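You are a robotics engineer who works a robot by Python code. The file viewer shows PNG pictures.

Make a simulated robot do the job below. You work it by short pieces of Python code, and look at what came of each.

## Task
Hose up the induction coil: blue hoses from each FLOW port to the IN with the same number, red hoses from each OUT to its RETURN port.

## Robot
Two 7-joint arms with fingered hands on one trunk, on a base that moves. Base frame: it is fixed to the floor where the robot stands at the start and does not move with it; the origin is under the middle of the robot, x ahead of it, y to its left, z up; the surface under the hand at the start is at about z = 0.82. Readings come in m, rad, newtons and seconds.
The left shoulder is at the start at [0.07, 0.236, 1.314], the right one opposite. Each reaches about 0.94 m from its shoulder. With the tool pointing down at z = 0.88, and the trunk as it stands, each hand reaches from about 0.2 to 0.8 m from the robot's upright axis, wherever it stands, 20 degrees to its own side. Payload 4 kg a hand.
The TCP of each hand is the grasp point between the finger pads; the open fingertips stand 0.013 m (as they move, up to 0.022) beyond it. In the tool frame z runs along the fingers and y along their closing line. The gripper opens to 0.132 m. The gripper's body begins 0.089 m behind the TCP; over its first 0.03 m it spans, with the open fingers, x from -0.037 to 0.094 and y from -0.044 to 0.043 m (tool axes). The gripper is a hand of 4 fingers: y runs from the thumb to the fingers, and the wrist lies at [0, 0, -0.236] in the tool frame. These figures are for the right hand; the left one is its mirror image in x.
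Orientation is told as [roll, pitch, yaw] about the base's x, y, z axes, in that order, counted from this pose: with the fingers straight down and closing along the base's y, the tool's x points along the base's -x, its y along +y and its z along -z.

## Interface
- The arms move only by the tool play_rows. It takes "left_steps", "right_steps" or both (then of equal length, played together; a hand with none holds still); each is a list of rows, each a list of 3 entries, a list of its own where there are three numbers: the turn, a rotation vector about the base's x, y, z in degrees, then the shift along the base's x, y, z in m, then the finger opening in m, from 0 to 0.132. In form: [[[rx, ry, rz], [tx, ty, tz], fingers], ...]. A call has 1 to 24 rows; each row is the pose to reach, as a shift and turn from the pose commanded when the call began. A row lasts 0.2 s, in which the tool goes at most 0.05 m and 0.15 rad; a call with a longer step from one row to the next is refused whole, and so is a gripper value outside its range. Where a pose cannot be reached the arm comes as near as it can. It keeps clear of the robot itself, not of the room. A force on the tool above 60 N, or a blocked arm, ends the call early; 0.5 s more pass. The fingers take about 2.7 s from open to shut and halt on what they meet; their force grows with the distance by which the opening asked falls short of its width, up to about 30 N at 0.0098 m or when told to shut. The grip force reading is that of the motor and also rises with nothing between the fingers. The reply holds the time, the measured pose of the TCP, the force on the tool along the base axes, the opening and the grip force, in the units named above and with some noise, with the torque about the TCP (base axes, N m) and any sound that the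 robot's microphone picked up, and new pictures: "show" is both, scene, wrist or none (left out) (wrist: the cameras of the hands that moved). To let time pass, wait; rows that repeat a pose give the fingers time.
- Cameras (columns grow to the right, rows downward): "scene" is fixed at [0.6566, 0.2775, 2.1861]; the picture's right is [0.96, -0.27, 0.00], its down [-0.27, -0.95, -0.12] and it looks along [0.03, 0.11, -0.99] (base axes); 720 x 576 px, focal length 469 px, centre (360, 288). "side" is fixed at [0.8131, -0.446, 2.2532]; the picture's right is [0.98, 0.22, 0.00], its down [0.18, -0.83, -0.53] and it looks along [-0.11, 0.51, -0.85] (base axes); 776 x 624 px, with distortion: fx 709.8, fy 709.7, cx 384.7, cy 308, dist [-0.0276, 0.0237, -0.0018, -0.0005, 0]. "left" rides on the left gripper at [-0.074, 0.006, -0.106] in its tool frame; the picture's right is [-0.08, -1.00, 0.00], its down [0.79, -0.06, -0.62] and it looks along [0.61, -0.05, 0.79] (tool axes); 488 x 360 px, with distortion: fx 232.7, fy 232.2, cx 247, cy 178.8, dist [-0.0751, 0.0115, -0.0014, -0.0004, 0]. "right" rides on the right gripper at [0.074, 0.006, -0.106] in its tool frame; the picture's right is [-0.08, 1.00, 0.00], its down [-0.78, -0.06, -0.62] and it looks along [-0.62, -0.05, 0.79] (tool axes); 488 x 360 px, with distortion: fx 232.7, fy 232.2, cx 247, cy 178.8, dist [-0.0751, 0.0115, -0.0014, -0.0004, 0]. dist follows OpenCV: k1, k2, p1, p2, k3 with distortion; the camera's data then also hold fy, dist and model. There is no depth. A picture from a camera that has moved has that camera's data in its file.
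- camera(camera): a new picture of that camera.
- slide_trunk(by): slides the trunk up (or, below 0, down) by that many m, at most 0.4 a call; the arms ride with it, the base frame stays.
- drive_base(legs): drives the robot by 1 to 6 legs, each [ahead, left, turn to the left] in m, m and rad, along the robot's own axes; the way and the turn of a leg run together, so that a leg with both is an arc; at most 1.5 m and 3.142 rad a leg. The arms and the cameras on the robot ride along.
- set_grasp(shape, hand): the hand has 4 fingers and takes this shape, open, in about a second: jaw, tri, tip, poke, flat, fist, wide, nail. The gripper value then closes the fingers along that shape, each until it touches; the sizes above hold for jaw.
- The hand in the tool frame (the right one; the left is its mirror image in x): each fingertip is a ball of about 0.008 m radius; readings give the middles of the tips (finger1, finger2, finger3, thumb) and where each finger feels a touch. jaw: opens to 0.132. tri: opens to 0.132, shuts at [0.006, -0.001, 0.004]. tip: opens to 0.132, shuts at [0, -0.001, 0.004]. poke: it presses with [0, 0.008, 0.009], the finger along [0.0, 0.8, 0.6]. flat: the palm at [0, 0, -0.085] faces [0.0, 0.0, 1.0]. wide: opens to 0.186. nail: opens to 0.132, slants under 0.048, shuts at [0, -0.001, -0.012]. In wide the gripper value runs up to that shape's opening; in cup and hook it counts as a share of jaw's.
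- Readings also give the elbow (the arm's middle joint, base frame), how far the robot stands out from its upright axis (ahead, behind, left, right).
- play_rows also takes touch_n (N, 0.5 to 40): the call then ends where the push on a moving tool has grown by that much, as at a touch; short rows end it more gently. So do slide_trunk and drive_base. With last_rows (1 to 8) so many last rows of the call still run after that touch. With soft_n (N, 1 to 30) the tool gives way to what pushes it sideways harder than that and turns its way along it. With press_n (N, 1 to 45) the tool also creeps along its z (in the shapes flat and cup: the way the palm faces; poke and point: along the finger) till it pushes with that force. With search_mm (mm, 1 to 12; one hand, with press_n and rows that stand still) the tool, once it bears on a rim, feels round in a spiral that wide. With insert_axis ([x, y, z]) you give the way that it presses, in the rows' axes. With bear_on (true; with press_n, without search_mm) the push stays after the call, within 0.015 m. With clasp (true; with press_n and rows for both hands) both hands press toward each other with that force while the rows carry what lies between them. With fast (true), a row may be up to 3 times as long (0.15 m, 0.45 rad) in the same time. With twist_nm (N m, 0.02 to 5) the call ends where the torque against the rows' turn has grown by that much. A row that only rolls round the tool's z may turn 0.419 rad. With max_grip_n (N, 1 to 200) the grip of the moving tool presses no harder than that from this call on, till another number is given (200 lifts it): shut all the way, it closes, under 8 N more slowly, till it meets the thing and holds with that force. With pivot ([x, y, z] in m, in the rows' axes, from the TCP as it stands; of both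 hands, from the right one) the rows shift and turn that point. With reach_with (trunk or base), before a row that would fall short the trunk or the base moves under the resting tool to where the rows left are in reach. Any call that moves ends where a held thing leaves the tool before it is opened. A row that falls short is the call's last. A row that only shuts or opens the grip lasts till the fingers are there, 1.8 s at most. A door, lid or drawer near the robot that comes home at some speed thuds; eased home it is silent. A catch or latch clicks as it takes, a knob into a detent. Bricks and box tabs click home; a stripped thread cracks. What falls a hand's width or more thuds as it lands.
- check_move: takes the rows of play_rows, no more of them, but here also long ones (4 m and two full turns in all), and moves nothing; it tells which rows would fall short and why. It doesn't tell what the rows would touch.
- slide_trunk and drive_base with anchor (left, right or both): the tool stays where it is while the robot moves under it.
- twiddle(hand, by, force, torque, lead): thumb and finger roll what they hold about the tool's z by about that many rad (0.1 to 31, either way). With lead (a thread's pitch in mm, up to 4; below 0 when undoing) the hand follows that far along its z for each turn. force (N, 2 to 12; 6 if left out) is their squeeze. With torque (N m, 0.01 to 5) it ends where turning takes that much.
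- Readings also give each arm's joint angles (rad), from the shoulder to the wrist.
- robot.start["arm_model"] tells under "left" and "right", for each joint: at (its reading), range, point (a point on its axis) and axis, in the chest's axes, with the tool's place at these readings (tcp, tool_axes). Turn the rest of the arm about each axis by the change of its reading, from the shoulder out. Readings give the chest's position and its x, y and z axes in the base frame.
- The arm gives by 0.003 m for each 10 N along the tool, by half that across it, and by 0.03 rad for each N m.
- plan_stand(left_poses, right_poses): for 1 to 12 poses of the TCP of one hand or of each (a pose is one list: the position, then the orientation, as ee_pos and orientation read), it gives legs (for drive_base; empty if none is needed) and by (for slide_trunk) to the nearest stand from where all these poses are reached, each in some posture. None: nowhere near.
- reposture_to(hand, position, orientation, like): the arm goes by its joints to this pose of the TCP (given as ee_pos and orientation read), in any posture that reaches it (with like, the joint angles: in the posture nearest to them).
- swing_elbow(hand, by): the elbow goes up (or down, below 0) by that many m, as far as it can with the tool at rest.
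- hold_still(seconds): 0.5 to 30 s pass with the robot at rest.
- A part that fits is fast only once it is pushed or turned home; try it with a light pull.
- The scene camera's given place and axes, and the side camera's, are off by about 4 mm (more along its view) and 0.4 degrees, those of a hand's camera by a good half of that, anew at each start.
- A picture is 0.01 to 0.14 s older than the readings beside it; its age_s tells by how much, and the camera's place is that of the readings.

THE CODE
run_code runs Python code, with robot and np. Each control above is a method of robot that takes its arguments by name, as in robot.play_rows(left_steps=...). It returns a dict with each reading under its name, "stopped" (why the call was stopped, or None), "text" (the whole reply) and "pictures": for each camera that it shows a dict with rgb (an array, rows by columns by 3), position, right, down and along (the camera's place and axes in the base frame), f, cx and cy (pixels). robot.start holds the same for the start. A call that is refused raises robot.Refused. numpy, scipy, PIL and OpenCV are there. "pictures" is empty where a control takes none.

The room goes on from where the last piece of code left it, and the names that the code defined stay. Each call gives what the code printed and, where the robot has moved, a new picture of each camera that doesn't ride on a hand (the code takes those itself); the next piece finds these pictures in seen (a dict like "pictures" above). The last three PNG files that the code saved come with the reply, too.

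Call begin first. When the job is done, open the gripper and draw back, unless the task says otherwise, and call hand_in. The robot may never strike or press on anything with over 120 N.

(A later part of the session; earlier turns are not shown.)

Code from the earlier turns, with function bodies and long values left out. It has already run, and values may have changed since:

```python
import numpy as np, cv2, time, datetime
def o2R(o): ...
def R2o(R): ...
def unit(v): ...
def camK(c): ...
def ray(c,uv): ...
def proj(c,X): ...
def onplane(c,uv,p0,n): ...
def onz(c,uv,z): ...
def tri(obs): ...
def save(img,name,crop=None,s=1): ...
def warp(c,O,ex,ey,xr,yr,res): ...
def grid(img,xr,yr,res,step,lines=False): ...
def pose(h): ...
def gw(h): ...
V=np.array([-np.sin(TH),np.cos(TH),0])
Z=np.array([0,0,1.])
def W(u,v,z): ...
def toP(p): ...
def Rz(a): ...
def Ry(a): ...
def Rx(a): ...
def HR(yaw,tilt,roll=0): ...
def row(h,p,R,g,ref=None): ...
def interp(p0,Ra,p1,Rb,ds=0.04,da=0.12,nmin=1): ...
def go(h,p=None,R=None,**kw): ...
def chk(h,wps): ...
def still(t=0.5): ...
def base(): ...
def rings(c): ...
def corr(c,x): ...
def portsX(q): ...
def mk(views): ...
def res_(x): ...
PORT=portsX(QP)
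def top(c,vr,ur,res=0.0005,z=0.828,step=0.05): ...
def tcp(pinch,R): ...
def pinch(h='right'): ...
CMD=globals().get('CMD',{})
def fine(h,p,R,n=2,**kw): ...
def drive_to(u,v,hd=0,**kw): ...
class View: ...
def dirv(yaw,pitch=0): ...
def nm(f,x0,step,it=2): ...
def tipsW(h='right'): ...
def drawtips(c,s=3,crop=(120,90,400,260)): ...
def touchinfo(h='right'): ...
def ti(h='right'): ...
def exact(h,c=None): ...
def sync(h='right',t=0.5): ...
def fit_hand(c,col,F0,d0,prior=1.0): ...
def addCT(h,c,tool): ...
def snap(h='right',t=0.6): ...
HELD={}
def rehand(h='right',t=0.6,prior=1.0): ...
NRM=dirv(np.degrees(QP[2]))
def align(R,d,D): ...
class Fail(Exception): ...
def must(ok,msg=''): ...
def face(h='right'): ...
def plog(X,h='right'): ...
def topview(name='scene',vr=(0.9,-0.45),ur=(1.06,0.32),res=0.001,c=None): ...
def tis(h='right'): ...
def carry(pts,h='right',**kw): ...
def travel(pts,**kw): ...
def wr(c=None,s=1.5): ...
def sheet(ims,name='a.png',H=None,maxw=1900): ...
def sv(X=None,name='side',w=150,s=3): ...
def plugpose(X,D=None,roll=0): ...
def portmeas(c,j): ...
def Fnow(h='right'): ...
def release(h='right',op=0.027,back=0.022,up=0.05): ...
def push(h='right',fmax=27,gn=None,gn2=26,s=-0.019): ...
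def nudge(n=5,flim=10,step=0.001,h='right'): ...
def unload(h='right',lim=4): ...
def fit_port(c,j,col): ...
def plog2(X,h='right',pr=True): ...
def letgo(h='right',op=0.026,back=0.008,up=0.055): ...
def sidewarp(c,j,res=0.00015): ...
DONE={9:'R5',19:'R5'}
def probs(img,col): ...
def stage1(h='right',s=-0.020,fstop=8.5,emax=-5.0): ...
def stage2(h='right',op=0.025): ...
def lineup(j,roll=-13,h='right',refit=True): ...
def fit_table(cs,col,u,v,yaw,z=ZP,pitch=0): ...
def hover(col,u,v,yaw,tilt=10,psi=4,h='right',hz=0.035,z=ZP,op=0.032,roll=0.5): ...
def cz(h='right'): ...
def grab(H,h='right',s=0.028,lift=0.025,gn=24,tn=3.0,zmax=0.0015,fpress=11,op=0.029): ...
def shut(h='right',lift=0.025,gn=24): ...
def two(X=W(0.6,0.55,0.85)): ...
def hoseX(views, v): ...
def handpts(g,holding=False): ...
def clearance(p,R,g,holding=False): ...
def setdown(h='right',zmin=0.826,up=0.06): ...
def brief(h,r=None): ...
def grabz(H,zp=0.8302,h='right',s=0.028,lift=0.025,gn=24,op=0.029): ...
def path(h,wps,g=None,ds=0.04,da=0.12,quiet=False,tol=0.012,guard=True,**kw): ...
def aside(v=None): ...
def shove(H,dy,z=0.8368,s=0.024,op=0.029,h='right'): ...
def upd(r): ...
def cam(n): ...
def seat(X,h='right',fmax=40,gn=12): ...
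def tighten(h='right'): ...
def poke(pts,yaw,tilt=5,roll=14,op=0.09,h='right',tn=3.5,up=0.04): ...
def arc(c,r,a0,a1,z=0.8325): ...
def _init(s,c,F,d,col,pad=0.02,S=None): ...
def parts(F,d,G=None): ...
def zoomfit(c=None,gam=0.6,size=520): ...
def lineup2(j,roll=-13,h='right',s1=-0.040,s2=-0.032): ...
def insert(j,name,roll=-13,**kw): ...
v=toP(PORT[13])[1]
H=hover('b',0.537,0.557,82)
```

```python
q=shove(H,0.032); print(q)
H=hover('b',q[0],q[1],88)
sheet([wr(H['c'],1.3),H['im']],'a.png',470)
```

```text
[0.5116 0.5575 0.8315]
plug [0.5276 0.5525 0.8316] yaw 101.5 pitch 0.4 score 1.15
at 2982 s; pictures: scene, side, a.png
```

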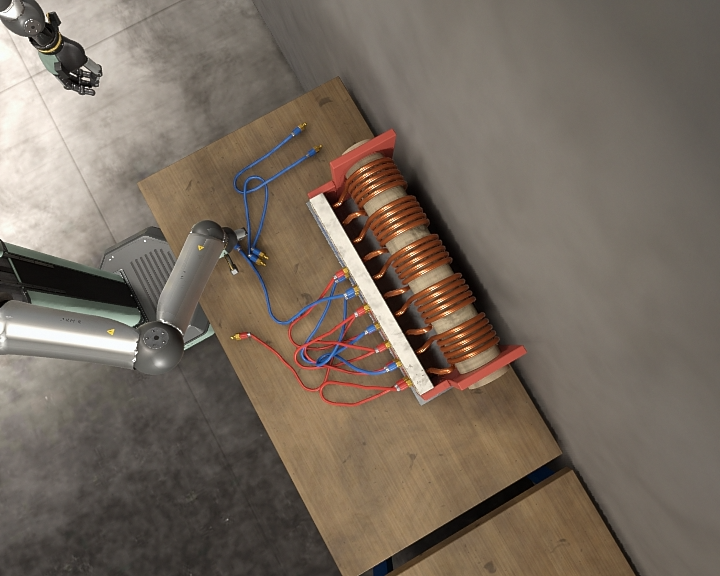

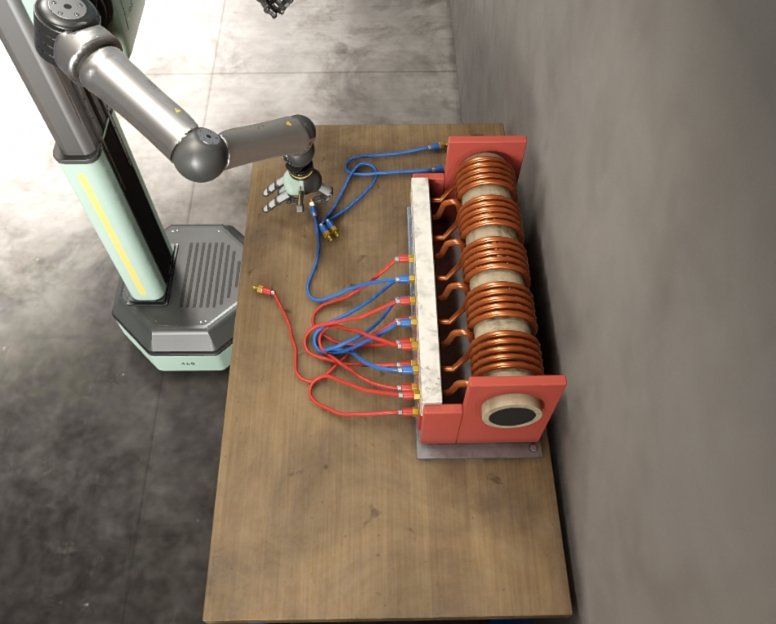

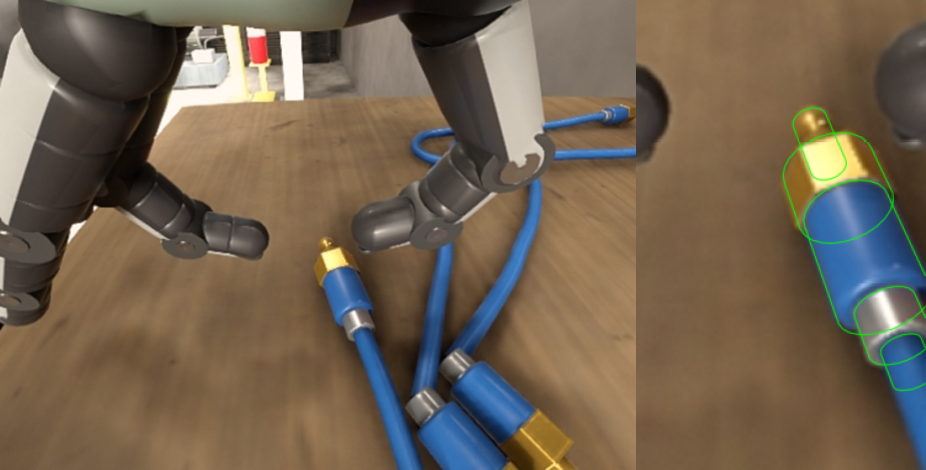

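```python
H=hover('b',0.5276,0.5525,101.5)
grab(H,gn=24,s=0.027)
sheet([wr(s=1.2),zoomfit(size=430)],'a.png',430)
```

```text
plug [0.5275 0.5527 0.8316] yaw 100.8 pitch -0.3 score 0.91
plug [0.5279 0.5527 0.8319] yaw 100.8 pitch -1.0 score 1.05
832.4:1.7---- 832.3:2.3---- 831.4:3.9---- 830.5:6.1x--- 830.4:7.1x--- 830.0:9.2xx-- 830.2:10.5x--- 830.0:13.2xx--
   w 0.0157 gf 6.9 touch [[24, 101, -5], [0, 6, -14], [-22, 89, 3], [0, -14, -10]] idle [23, 101, -11] [-23, 89, -3]
   w 0.0122 gf 11.3 touch [None, [0, 6, -12], None, [0, -12, -11]] idle [23, 79, 4] [-23, 78, 4]
  in hand: s 25.0 lat -1.9 up -0.3 yaw 101.0 pitch -3.0 score 0.65
at 3013 s; pictures: scene, side, a.png
```

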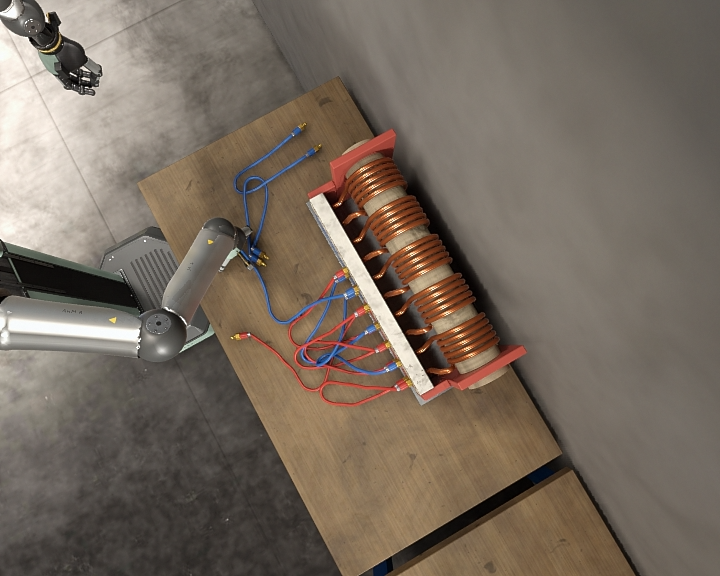

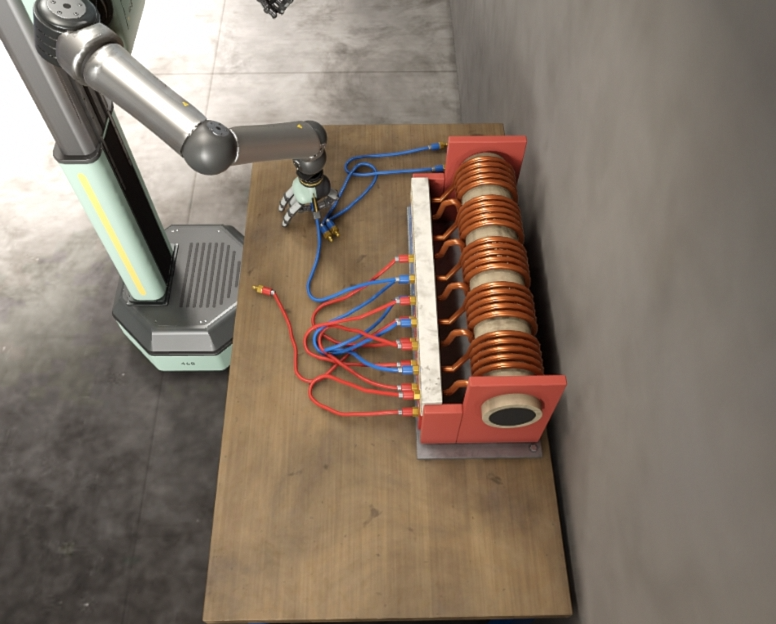

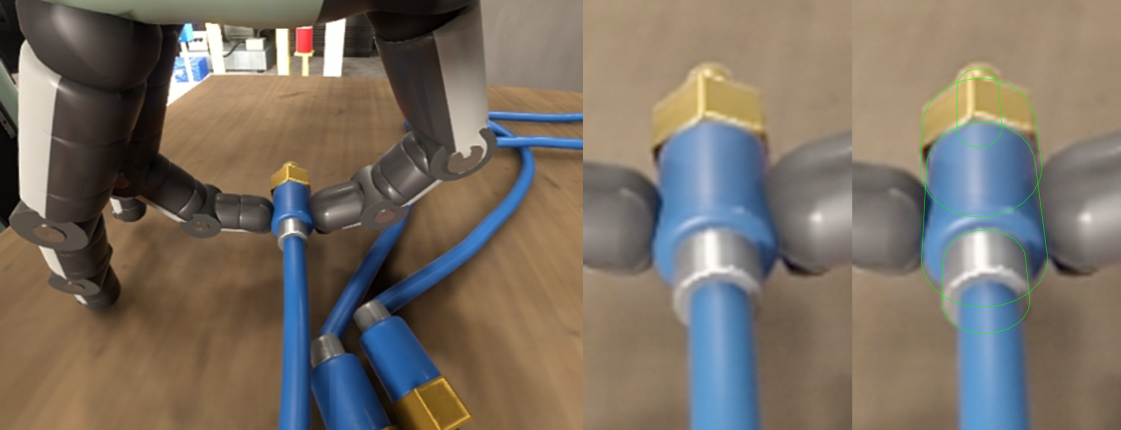

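```python
v=toP(PORT[2])[1]; print(v)
carry([(0.525,0.545,0.92,95,10,0),(0.56,0.50,0.93,55,10,0),(0.61,0.42,0.92,15,10,0)],quiet=True)
drive_to(0.04,0.63,anchor='right'); sync()
carry([(0.62,v+0.02,0.90,4,11,-4)],quiet=True)
rehand(); tis(); print(Fnow('right')); z0=zoomfit(size=430)
carry([(0.685,v+0.013,0.893,4,11,-8)],quiet=True)
sheet([wr(s=1.2),z0,sv(w=100,s=2)],'a.png',430)
```

```text
0.3651547157361548
base [0.036  0.6269] -0.6 None
  in hand: s 25.0 lat -2.2 up 0.1 yaw 0.8 pitch -2.4 score 0.57
   w 0.0120 gf 10.9 touch [None, [0, 7, -12], None, [0, -12, -11]] idle [23, 78, 4] [-23, 78, 4]
[ 0.504   0.0444 -0.41  ]
at 3031 s; pictures: scene, side, a.png
```

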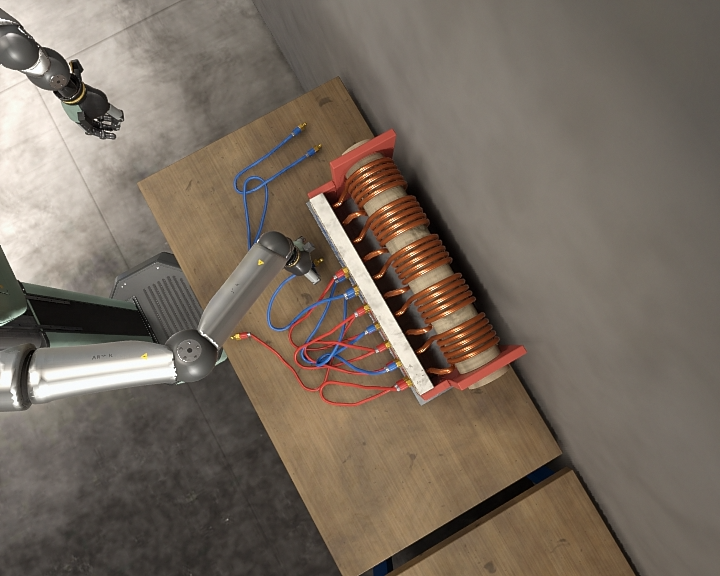

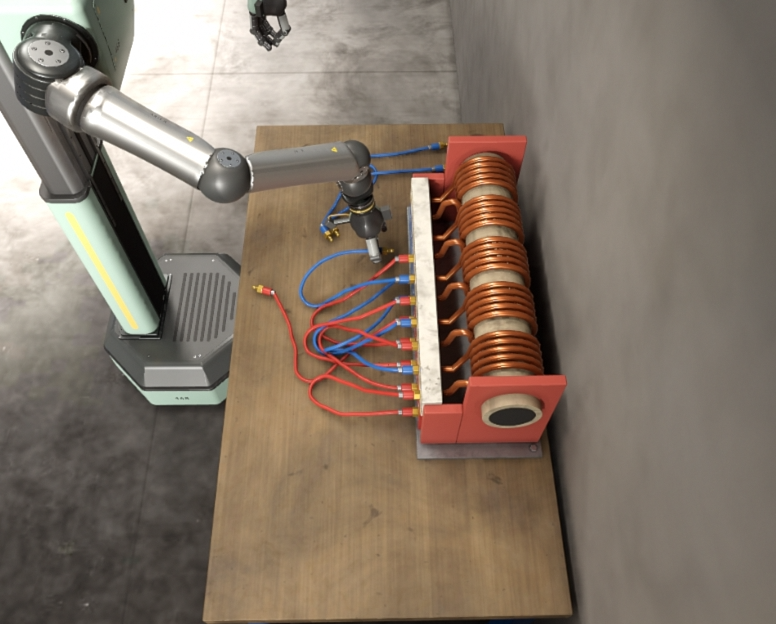

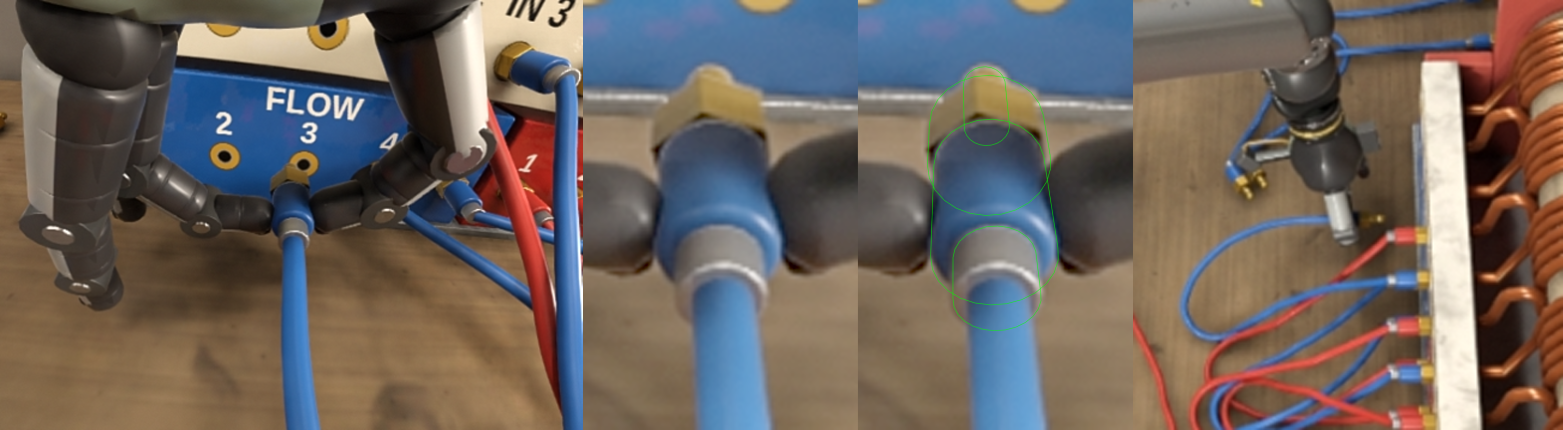

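```python
insert(2,'B3b',roll=-12)
aside()
sheet([HELD['w1'],HELD['w2'],sv(PORT[2],'side',90,3)],'a.png',430)
sheet([topview(vr=(0.9,-0.1),ur=(1.0,0.32),res=0.0008)],'b.png')
```

```text
port offset mm [ 0.7 -1.7 -0.7] from [1, 2]
  port offset mm [ 1.  -1.7 -1. ] from [1]
   w 0.0120 gf 11.4 touch [None, [0, 6, -13], None, [0, -12, -11]] idle [23, 78, 4] [-23, 78, 4]
-17.5:1 -16.1:1 -14.6:2 -14.3:3 -14.0:4 -12.5:7 -12.4:9
  e [-12.6   0.9  -2.6] F [-9.  -1.4 -0.3] T [ 0.01 -0.12 -0.08] w 0.0112 -x-x 
   w 0.0112 gf 24.1 touch [None, [1, 6, -12], None, [-1, -12, -12]] idle [23, 78, 3] [-23, 78, 4]
  in hand: s 25.9 lat -1.8 up 0.5 yaw -0.7 pitch 4.8 score 0.14
  fitted face [-11.7   1.1  -0.3]
Traceback (most recent call last):
  File "code198", line 1, in <module>
    insert(2,'B3b',roll=-12)
    ~~~~~~^^^^^^^^^^^^^^^^^^
Fail: stage1 e=-12.1
at 3050 s; pictures: scene, side, a.png
```

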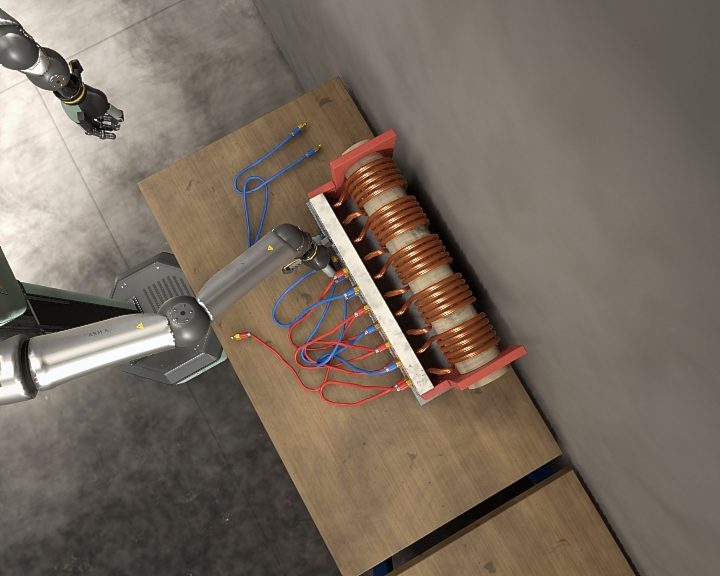

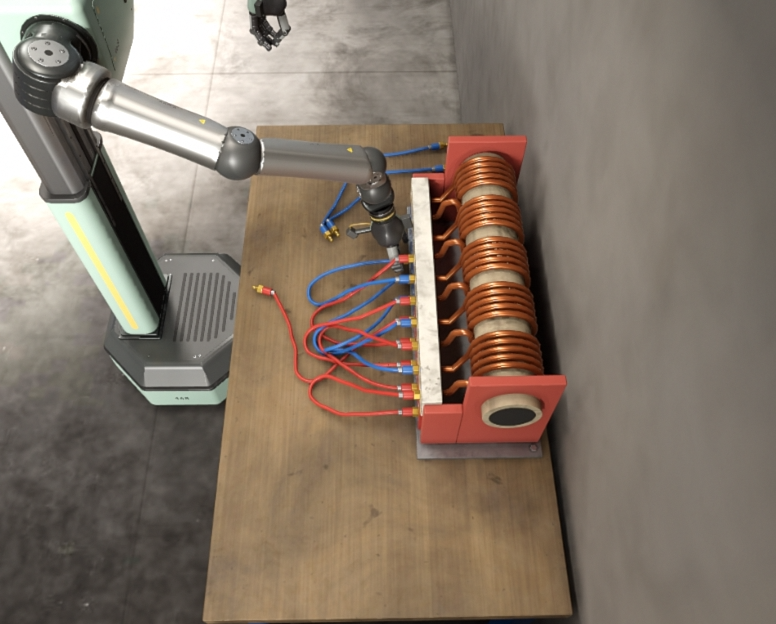

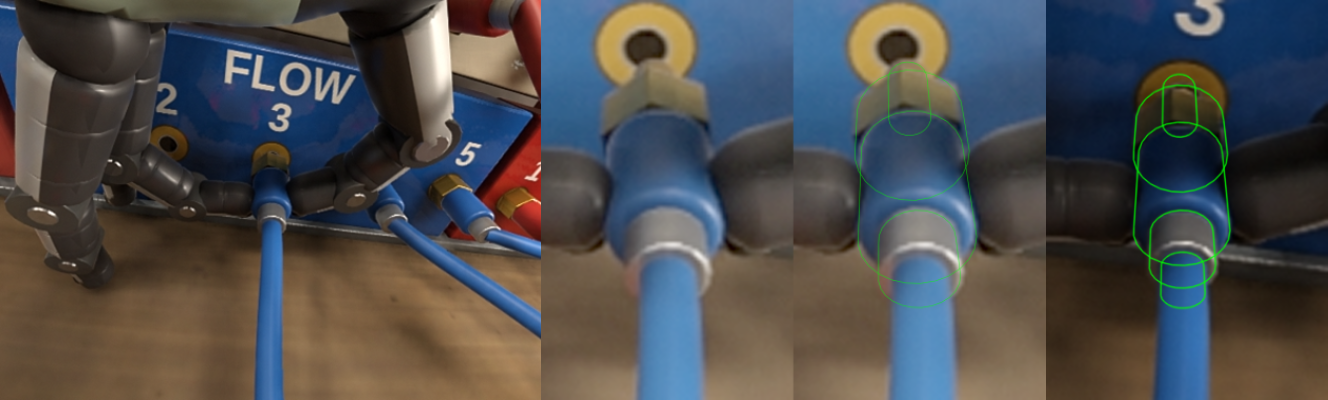

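```python
s=''.join(open(f'/workdir/runs/start0/lib{k}.py').read() for k in [5,6,7])
def src(n):
    i=s.rfind('def '+n+'('); j=s.find('\ndef ',i+5); print(s[i:j if j>0 else None])
for n in ['stage1','stage2','plugpose','plog2','plog','portmeas','letgo','lineup']:
    src(n)
c=cam('right'); im=c['rgb'][::-1,::-1]; z=cv2.resize(im[100:230,200:320],None,fx=6,fy=6,interpolation=cv2.INTER_CUBIC); z=(255*(z/255.)**0.6).astype(np.uint8)
sheet([z,sv(PORT[2],'side',50,6),sv(PORT[2],'scene',40,6)],'a.png',600)
```

```text
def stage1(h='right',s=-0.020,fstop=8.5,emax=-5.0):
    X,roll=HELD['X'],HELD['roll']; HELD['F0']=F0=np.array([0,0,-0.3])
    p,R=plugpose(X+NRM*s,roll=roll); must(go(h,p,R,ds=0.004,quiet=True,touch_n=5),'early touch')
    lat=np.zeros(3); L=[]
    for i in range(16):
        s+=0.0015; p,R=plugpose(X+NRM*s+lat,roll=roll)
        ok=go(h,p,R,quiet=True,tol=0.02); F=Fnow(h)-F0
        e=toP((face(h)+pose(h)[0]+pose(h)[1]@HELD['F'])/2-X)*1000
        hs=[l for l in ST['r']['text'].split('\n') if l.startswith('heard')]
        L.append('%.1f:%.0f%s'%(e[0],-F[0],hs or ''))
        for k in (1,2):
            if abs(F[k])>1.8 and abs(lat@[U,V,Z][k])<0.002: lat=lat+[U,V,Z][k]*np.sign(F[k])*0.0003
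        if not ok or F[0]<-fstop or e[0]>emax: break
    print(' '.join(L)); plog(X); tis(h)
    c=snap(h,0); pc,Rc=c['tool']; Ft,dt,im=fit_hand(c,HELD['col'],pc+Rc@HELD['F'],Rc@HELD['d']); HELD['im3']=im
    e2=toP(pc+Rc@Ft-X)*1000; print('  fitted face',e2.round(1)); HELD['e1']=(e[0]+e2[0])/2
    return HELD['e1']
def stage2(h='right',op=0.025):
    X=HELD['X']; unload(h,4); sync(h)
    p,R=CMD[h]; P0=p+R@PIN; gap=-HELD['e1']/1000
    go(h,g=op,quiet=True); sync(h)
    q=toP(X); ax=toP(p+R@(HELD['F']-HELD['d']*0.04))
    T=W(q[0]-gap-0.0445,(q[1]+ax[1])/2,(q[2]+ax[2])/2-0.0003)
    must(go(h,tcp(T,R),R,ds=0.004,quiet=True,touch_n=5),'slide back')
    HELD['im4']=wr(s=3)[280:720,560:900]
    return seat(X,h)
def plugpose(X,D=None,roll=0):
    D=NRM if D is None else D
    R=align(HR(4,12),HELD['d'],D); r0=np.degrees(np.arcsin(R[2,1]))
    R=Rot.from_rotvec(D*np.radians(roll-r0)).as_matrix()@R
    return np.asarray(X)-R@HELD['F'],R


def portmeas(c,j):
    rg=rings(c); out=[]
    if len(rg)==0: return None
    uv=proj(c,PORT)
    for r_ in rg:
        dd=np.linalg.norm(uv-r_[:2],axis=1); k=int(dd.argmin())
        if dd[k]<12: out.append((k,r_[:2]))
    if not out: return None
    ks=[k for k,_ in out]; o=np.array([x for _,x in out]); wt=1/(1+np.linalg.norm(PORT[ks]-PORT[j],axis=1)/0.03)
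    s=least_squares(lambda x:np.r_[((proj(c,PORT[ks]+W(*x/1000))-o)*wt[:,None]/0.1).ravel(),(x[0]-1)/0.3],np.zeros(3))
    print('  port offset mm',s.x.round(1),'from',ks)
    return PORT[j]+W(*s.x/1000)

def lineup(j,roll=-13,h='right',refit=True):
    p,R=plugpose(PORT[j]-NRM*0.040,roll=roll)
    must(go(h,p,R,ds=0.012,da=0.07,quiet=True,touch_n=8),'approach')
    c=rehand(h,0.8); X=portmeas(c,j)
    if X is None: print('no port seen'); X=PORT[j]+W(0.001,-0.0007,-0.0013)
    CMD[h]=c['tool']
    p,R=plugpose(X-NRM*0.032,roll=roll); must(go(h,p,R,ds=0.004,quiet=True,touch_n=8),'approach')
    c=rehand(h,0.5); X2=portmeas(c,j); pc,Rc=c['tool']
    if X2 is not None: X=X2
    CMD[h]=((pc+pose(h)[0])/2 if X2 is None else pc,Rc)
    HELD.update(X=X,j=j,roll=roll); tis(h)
at 3053 s; pictures: a.png
```

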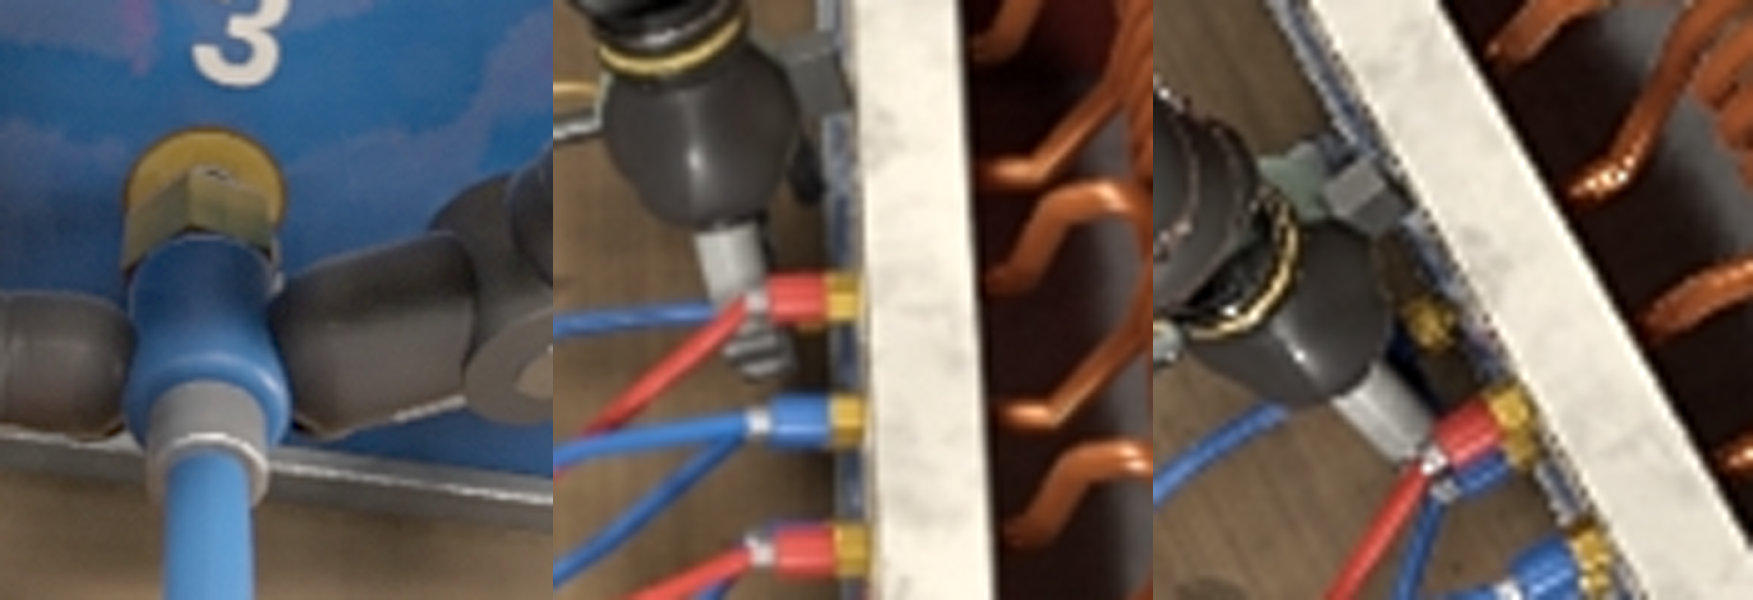

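```python
h='right'; X=HELD['X']
def ee(): return toP((face(h)+pose(h)[0]+pose(h)[1]@HELD['F'])/2-X)*1000
print(toP(CMD[h][0]+CMD[h][1]@HELD['F']-X)*1000, ee(), Fnow(h))
go(h,CMD[h][0]-NRM*0.002+Z*0.002-V*0.0005,quiet=True,tol=0.02); still(0.5); print(ee().round(1),Fnow(h).round(1))
L=[]
for i in range(12):
    ok=go(h,CMD[h][0]+NRM*0.0012,quiet=True,tol=0.02); F=Fnow(h); e=ee()
    L.append('%.1f(%.1f,%.1f):%.0f(%.1f,%.1f)'%(*e,-F[0],F[1],F[2]))
    if not ok or F[0]<-9.5 or e[0]>-6: break
print(' '.join(L)); tis()
c=snap(h,0.5); pc,Rc=c['tool']; Ft,dt,im=fit_hand(c,HELD['col'],pc+Rc@HELD['F'],Rc@HELD['d']); print(toP(pc+Rc@Ft-X)*1000)
im_=c['rgb'][::-1,::-1]; z=cv2.resize(im_[100:230,200:320],None,fx=6,fy=6,interpolation=cv2.INTER_CUBIC); z=(255*(z/255.)**0.6).astype(np.uint8)
sheet([z,im,sv(PORT[2],'scene',40,6)],'a.png',600)
```

```text
[-9.4999 -0.2576  0.    ] [-11.4039   0.8312  -1.551 ] [-8.9593 -1.3608 -0.3   ]
[-11.9   0.2  -0.4] [ 2.  -0.6 -0.2]
-11.7(0.4,-0.0):1(-1.0,-0.7) -10.9(0.8,0.1):5(-1.5,-0.2) -9.6(0.4,0.0):4(-3.7,-0.8) -8.7(0.7,0.4):6(-1.6,0.0) -8.4(0.6,0.2):9(-2.0,0.1) -8.7(0.3,0.5):10(-2.2,0.5)
   w 0.0112 gf 23.9 touch [None, [1, 6, -11], None, [1, -12, -11]] idle [23, 78, 3] [-23, 77, 3]
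  in hand: s 25.7 lat -2.1 up 0.4 yaw -1.0 pitch 4.3 score 0.11
[-7.581   0.0734  2.277 ]
at 3067 s; pictures: scene, side, a.png
```

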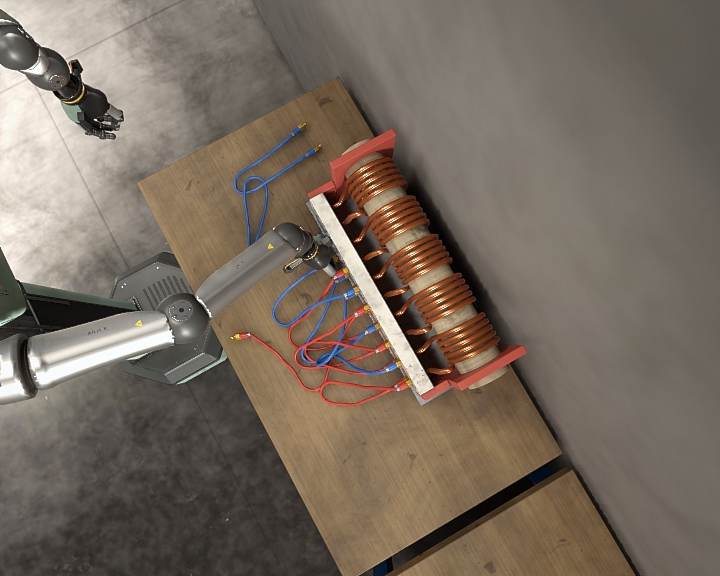

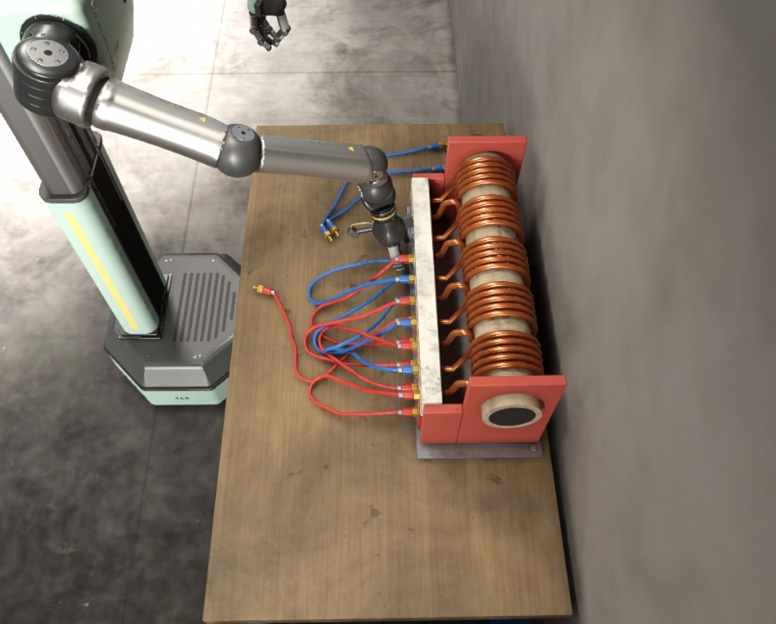

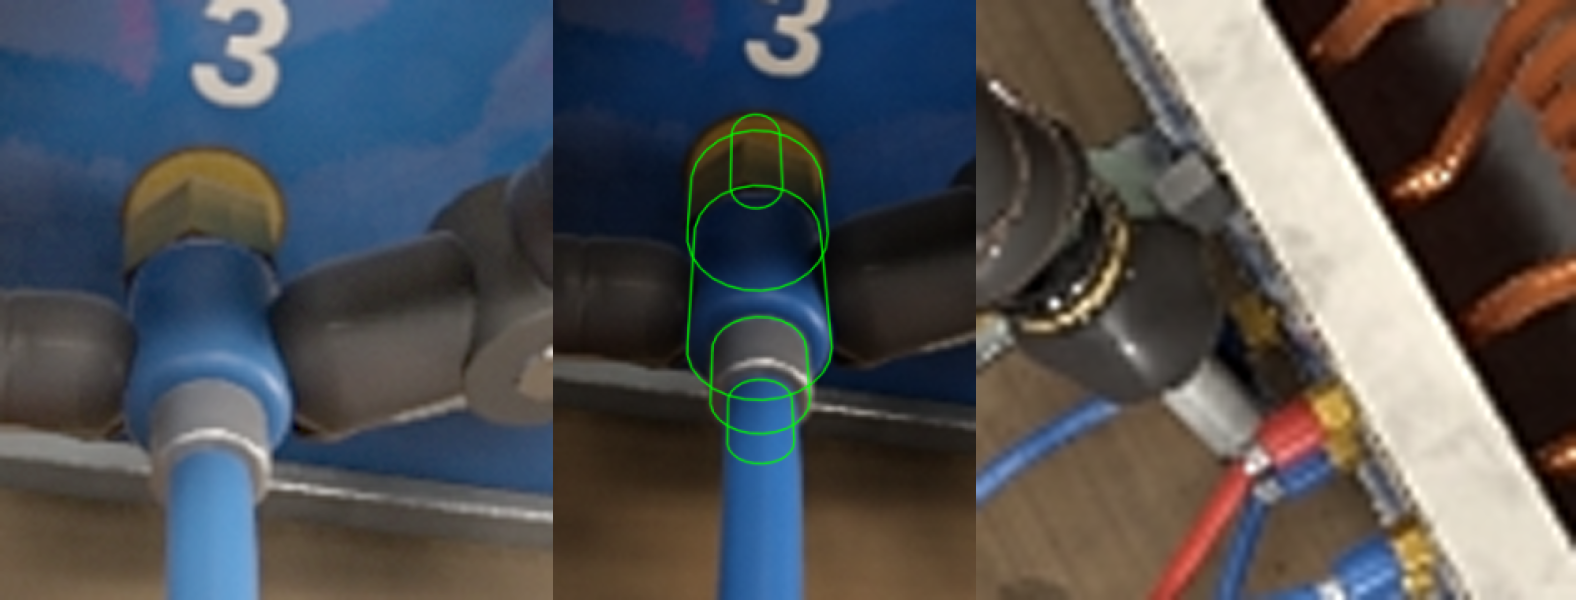

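```python
HELD['e1']=-7.5; HELD['w1']=wr(s=1.05)
ok=stage2(); HELD['w2']=wr(s=1.05)
if ok:
    letgo(); DONE[2]='B3b'; print(sorted(DONE)); aside()
    sheet([topview(vr=(0.9,-0.1),ur=(1.0,0.32),res=0.0008)],'b.png')
sheet([HELD['w1'],HELD['w2'],sv(PORT[2],'side',90,3)],'a.png',430)
```

```text
pin [-54.1  -1.   -0.2] F [-0.9  0.7 -0. ] w 0.0056 gf 5 [[-4, 5, -10], None, [-4, -7, -11]] 
-53.9:5 -53.2:8 -52.4:11 -51.6:13 -52.5:15 -51.2:17 -51.0:19 -49.9:22 -46.9:20['snap'] -46.6:22
SNAPPED
[2, 3, 4, 5, 6, 7, 8, 9, 13, 14, 15, 16, 17, 18, 19]
at 3107 s; pictures: scene, side, b.png, a.png
```

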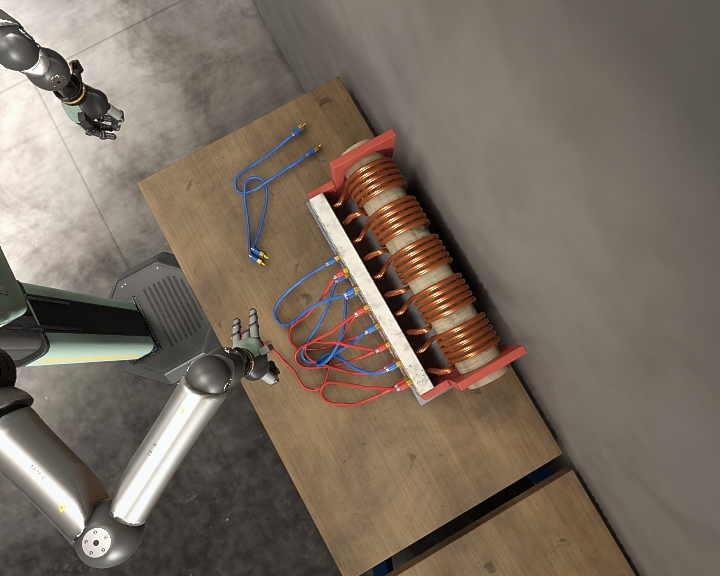

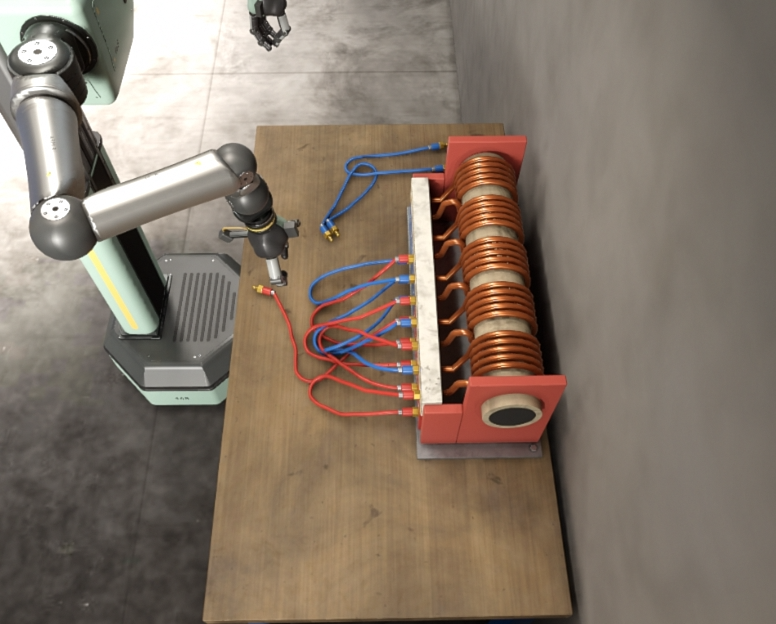

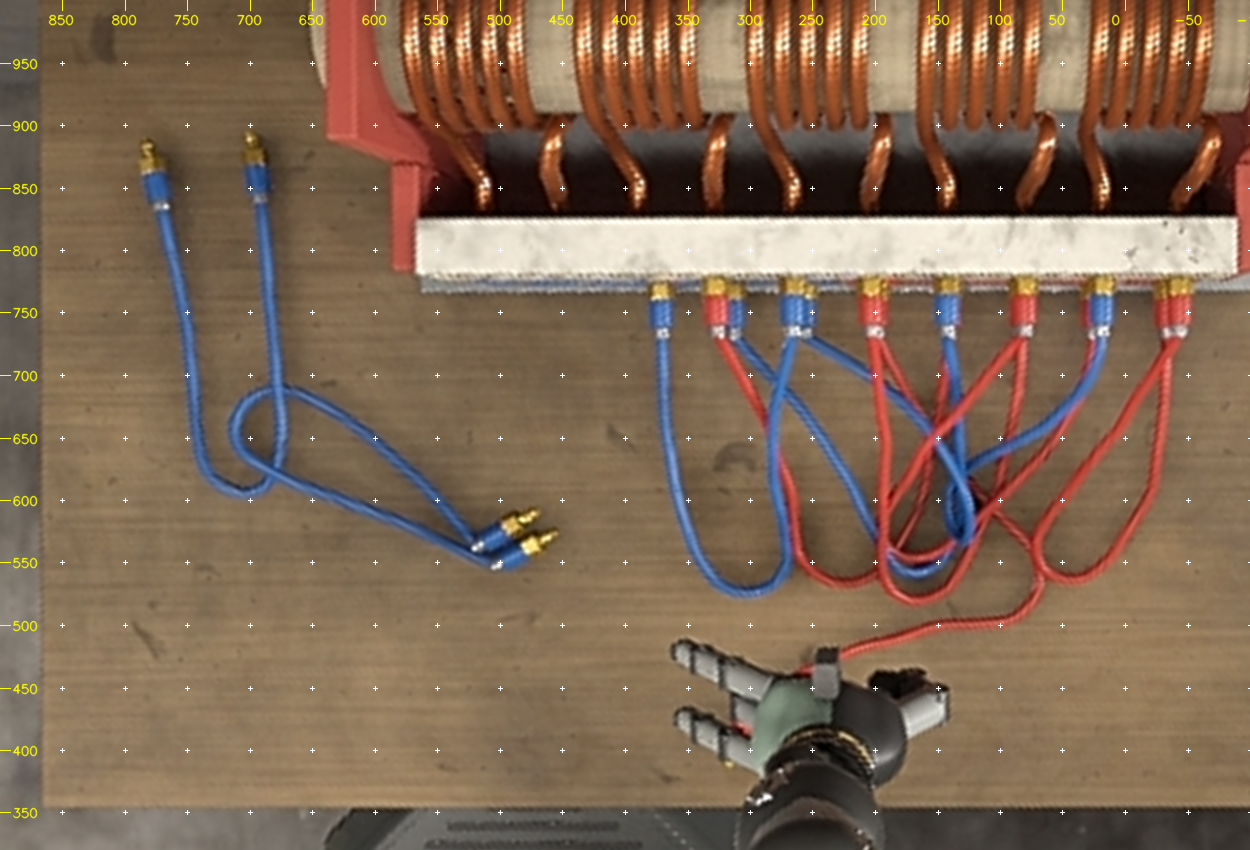

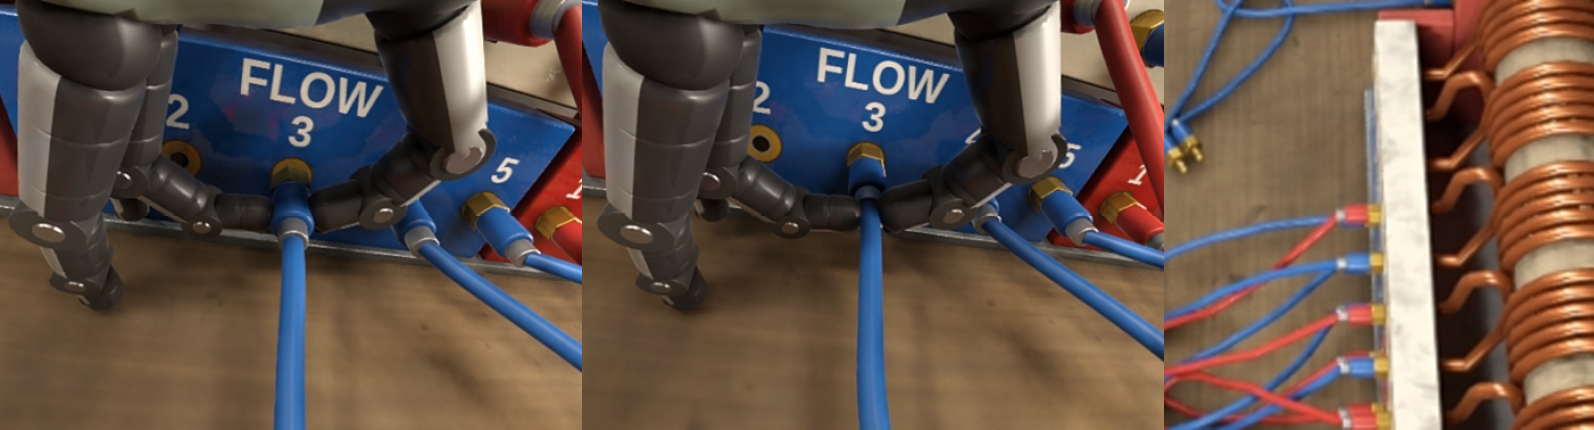

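```python
drive_to(0.04,0.78); sync()
travel([(0.55,0.58,1.0,20,5)],g=0.032)
poke([(0.607,0.578,0.8308),(0.57,0.555,0.8308),(0.52,0.535,0.8308)],20,roll=15)
travel([(0.50,0.55,1.0,20,10),(0.48,0.33,1.08,0,10)],g=0.032)
sheet([topview(vr=(0.9,0.2),ur=(0.95,0.32),res=0.0007)],'b.png')
```

```text
base [0.0337 0.7815] -0.3 None
thumb [ 0.0003 -0.0539  0.0041] fingers above by 0.025
touched at [0.6087 0.5785 0.8308]
end [0.5191 0.5341 0.8305] True
at 3132 s; pictures: scene, side, b.png
```

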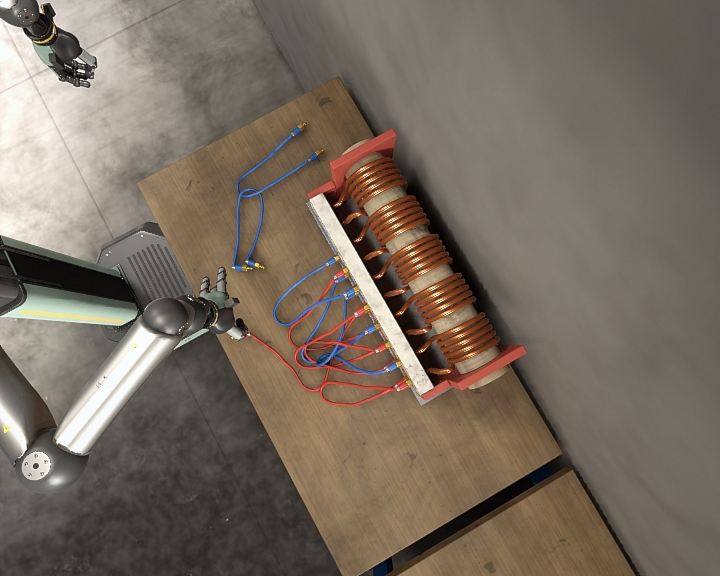

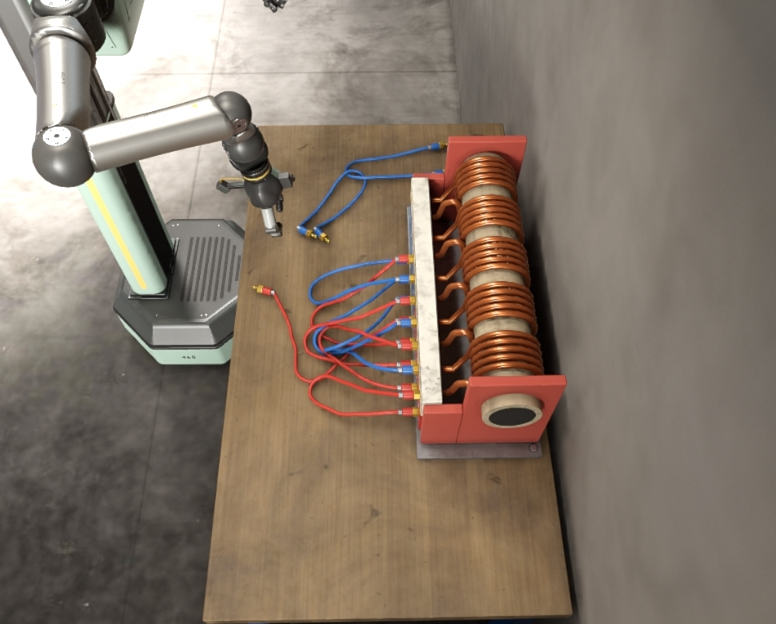

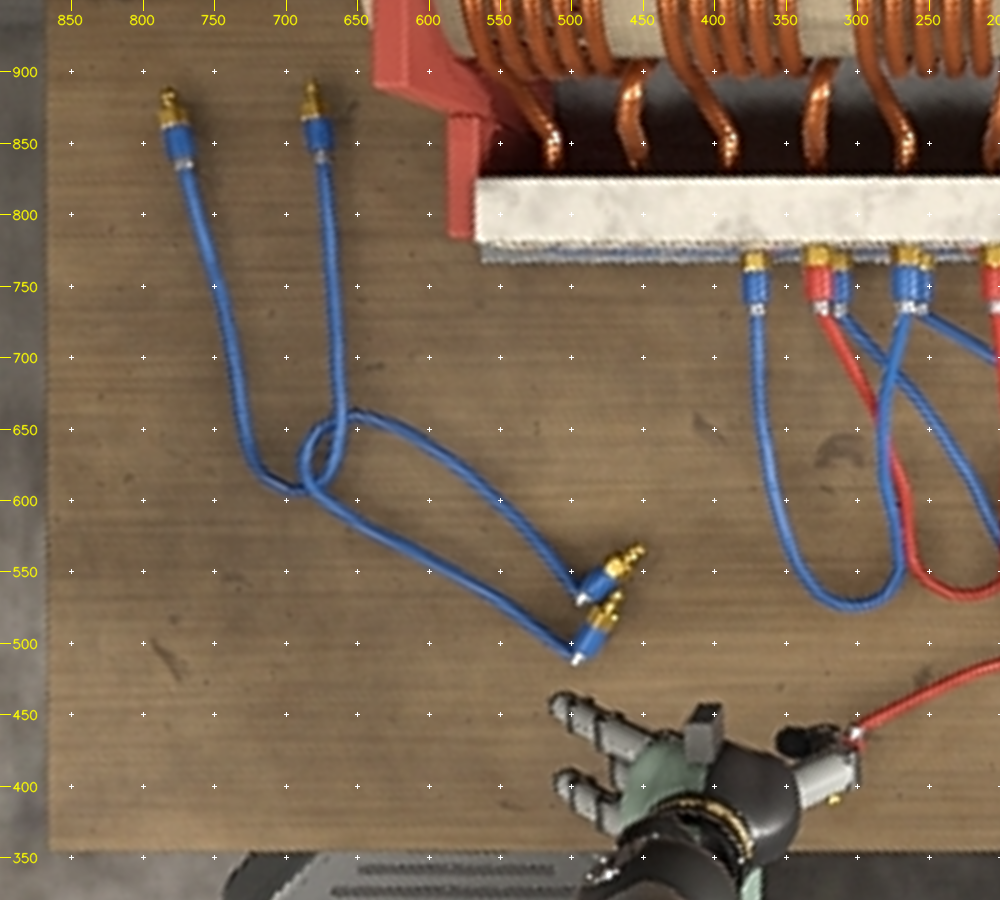

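```python
travel([(0.53,0.58,1.0,20,5)],g=0.032)
poke([(0.556,0.552,0.8312),(0.615,0.505,0.8312)],20,roll=15)
travel([(0.53,0.52,0.95,0,10),(0.50,0.49,0.92,-28,10)],g=0.032)
H=hover('b',0.503,0.486,-32)
sheet([wr(H['c'],1.3),H['im'],top(H['c'],(0.62,0.40),(0.65,0.42))],'a.png',470)
```

```text
thumb [ 0.0006 -0.0534  0.0049] fingers above by 0.026
end [0.6152 0.5054 0.8307] True
plug [0.5027 0.4853 0.8317] yaw -36.1 pitch 1.1 score 0.99
at 3153 s; pictures: scene, side, a.png
```

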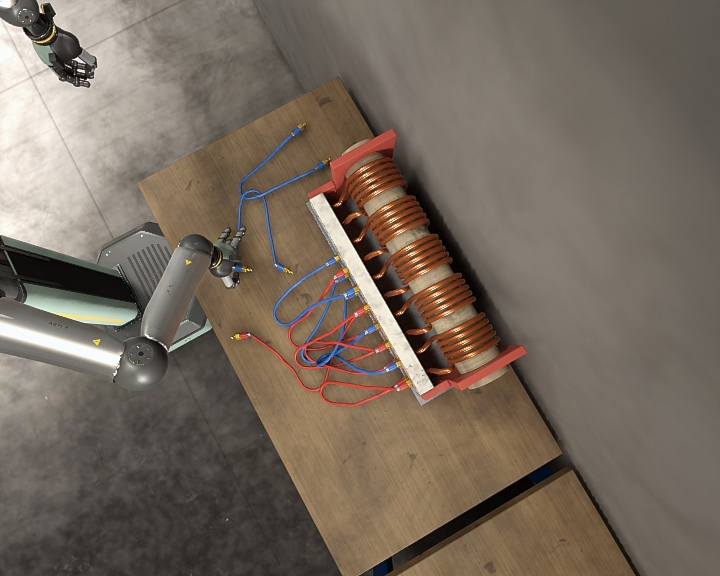

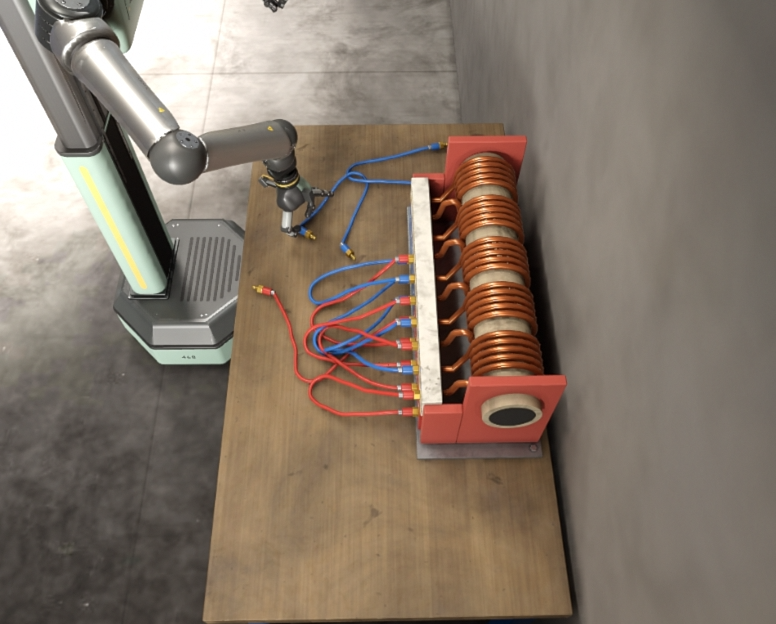

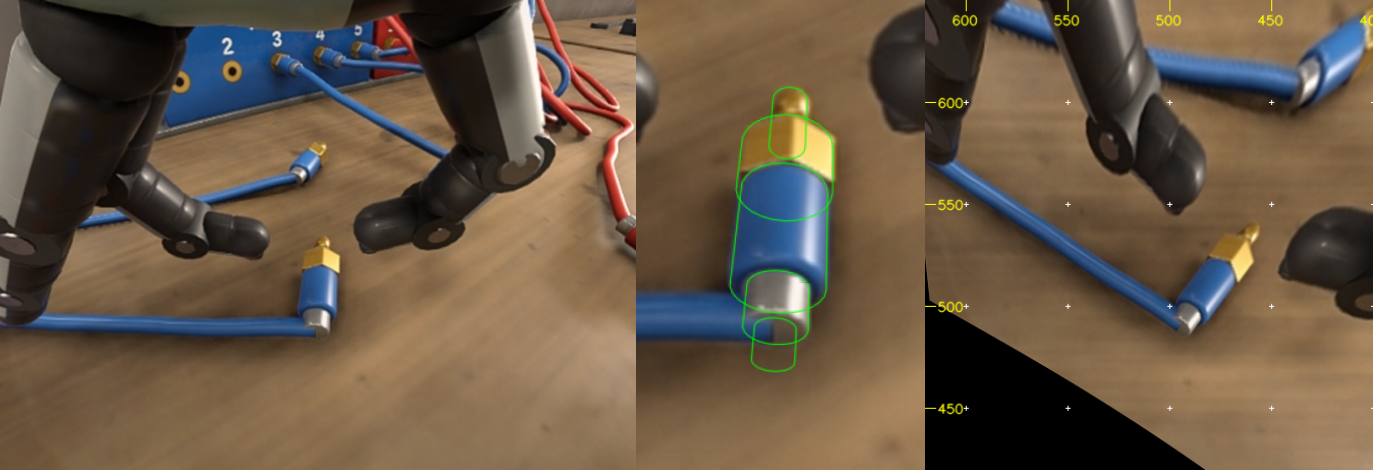

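```python
travel([(0.50,0.52,0.93,-20,5)],g=0.032)
poke(arc((0.489,0.495),0.044,2,-58),-20,roll=15)
travel([(0.49,0.48,0.92,-60,10)],g=0.032)
H=hover('b',0.492,0.476,-80)
sheet([wr(H['c'],1.3),H['im'],topview(vr=(0.9,0.3),ur=(0.95,0.4),res=0.001)],'a.png',520)
```

```text
thumb [-0.0001 -0.0551  0.0039] fingers above by 0.026
end [0.51   0.4563 0.8325] True
plug [0.4903 0.4799 0.8323] yaw -90.8 pitch -1.9 score 1.12
at 3172 s; pictures: scene, side, a.png
```

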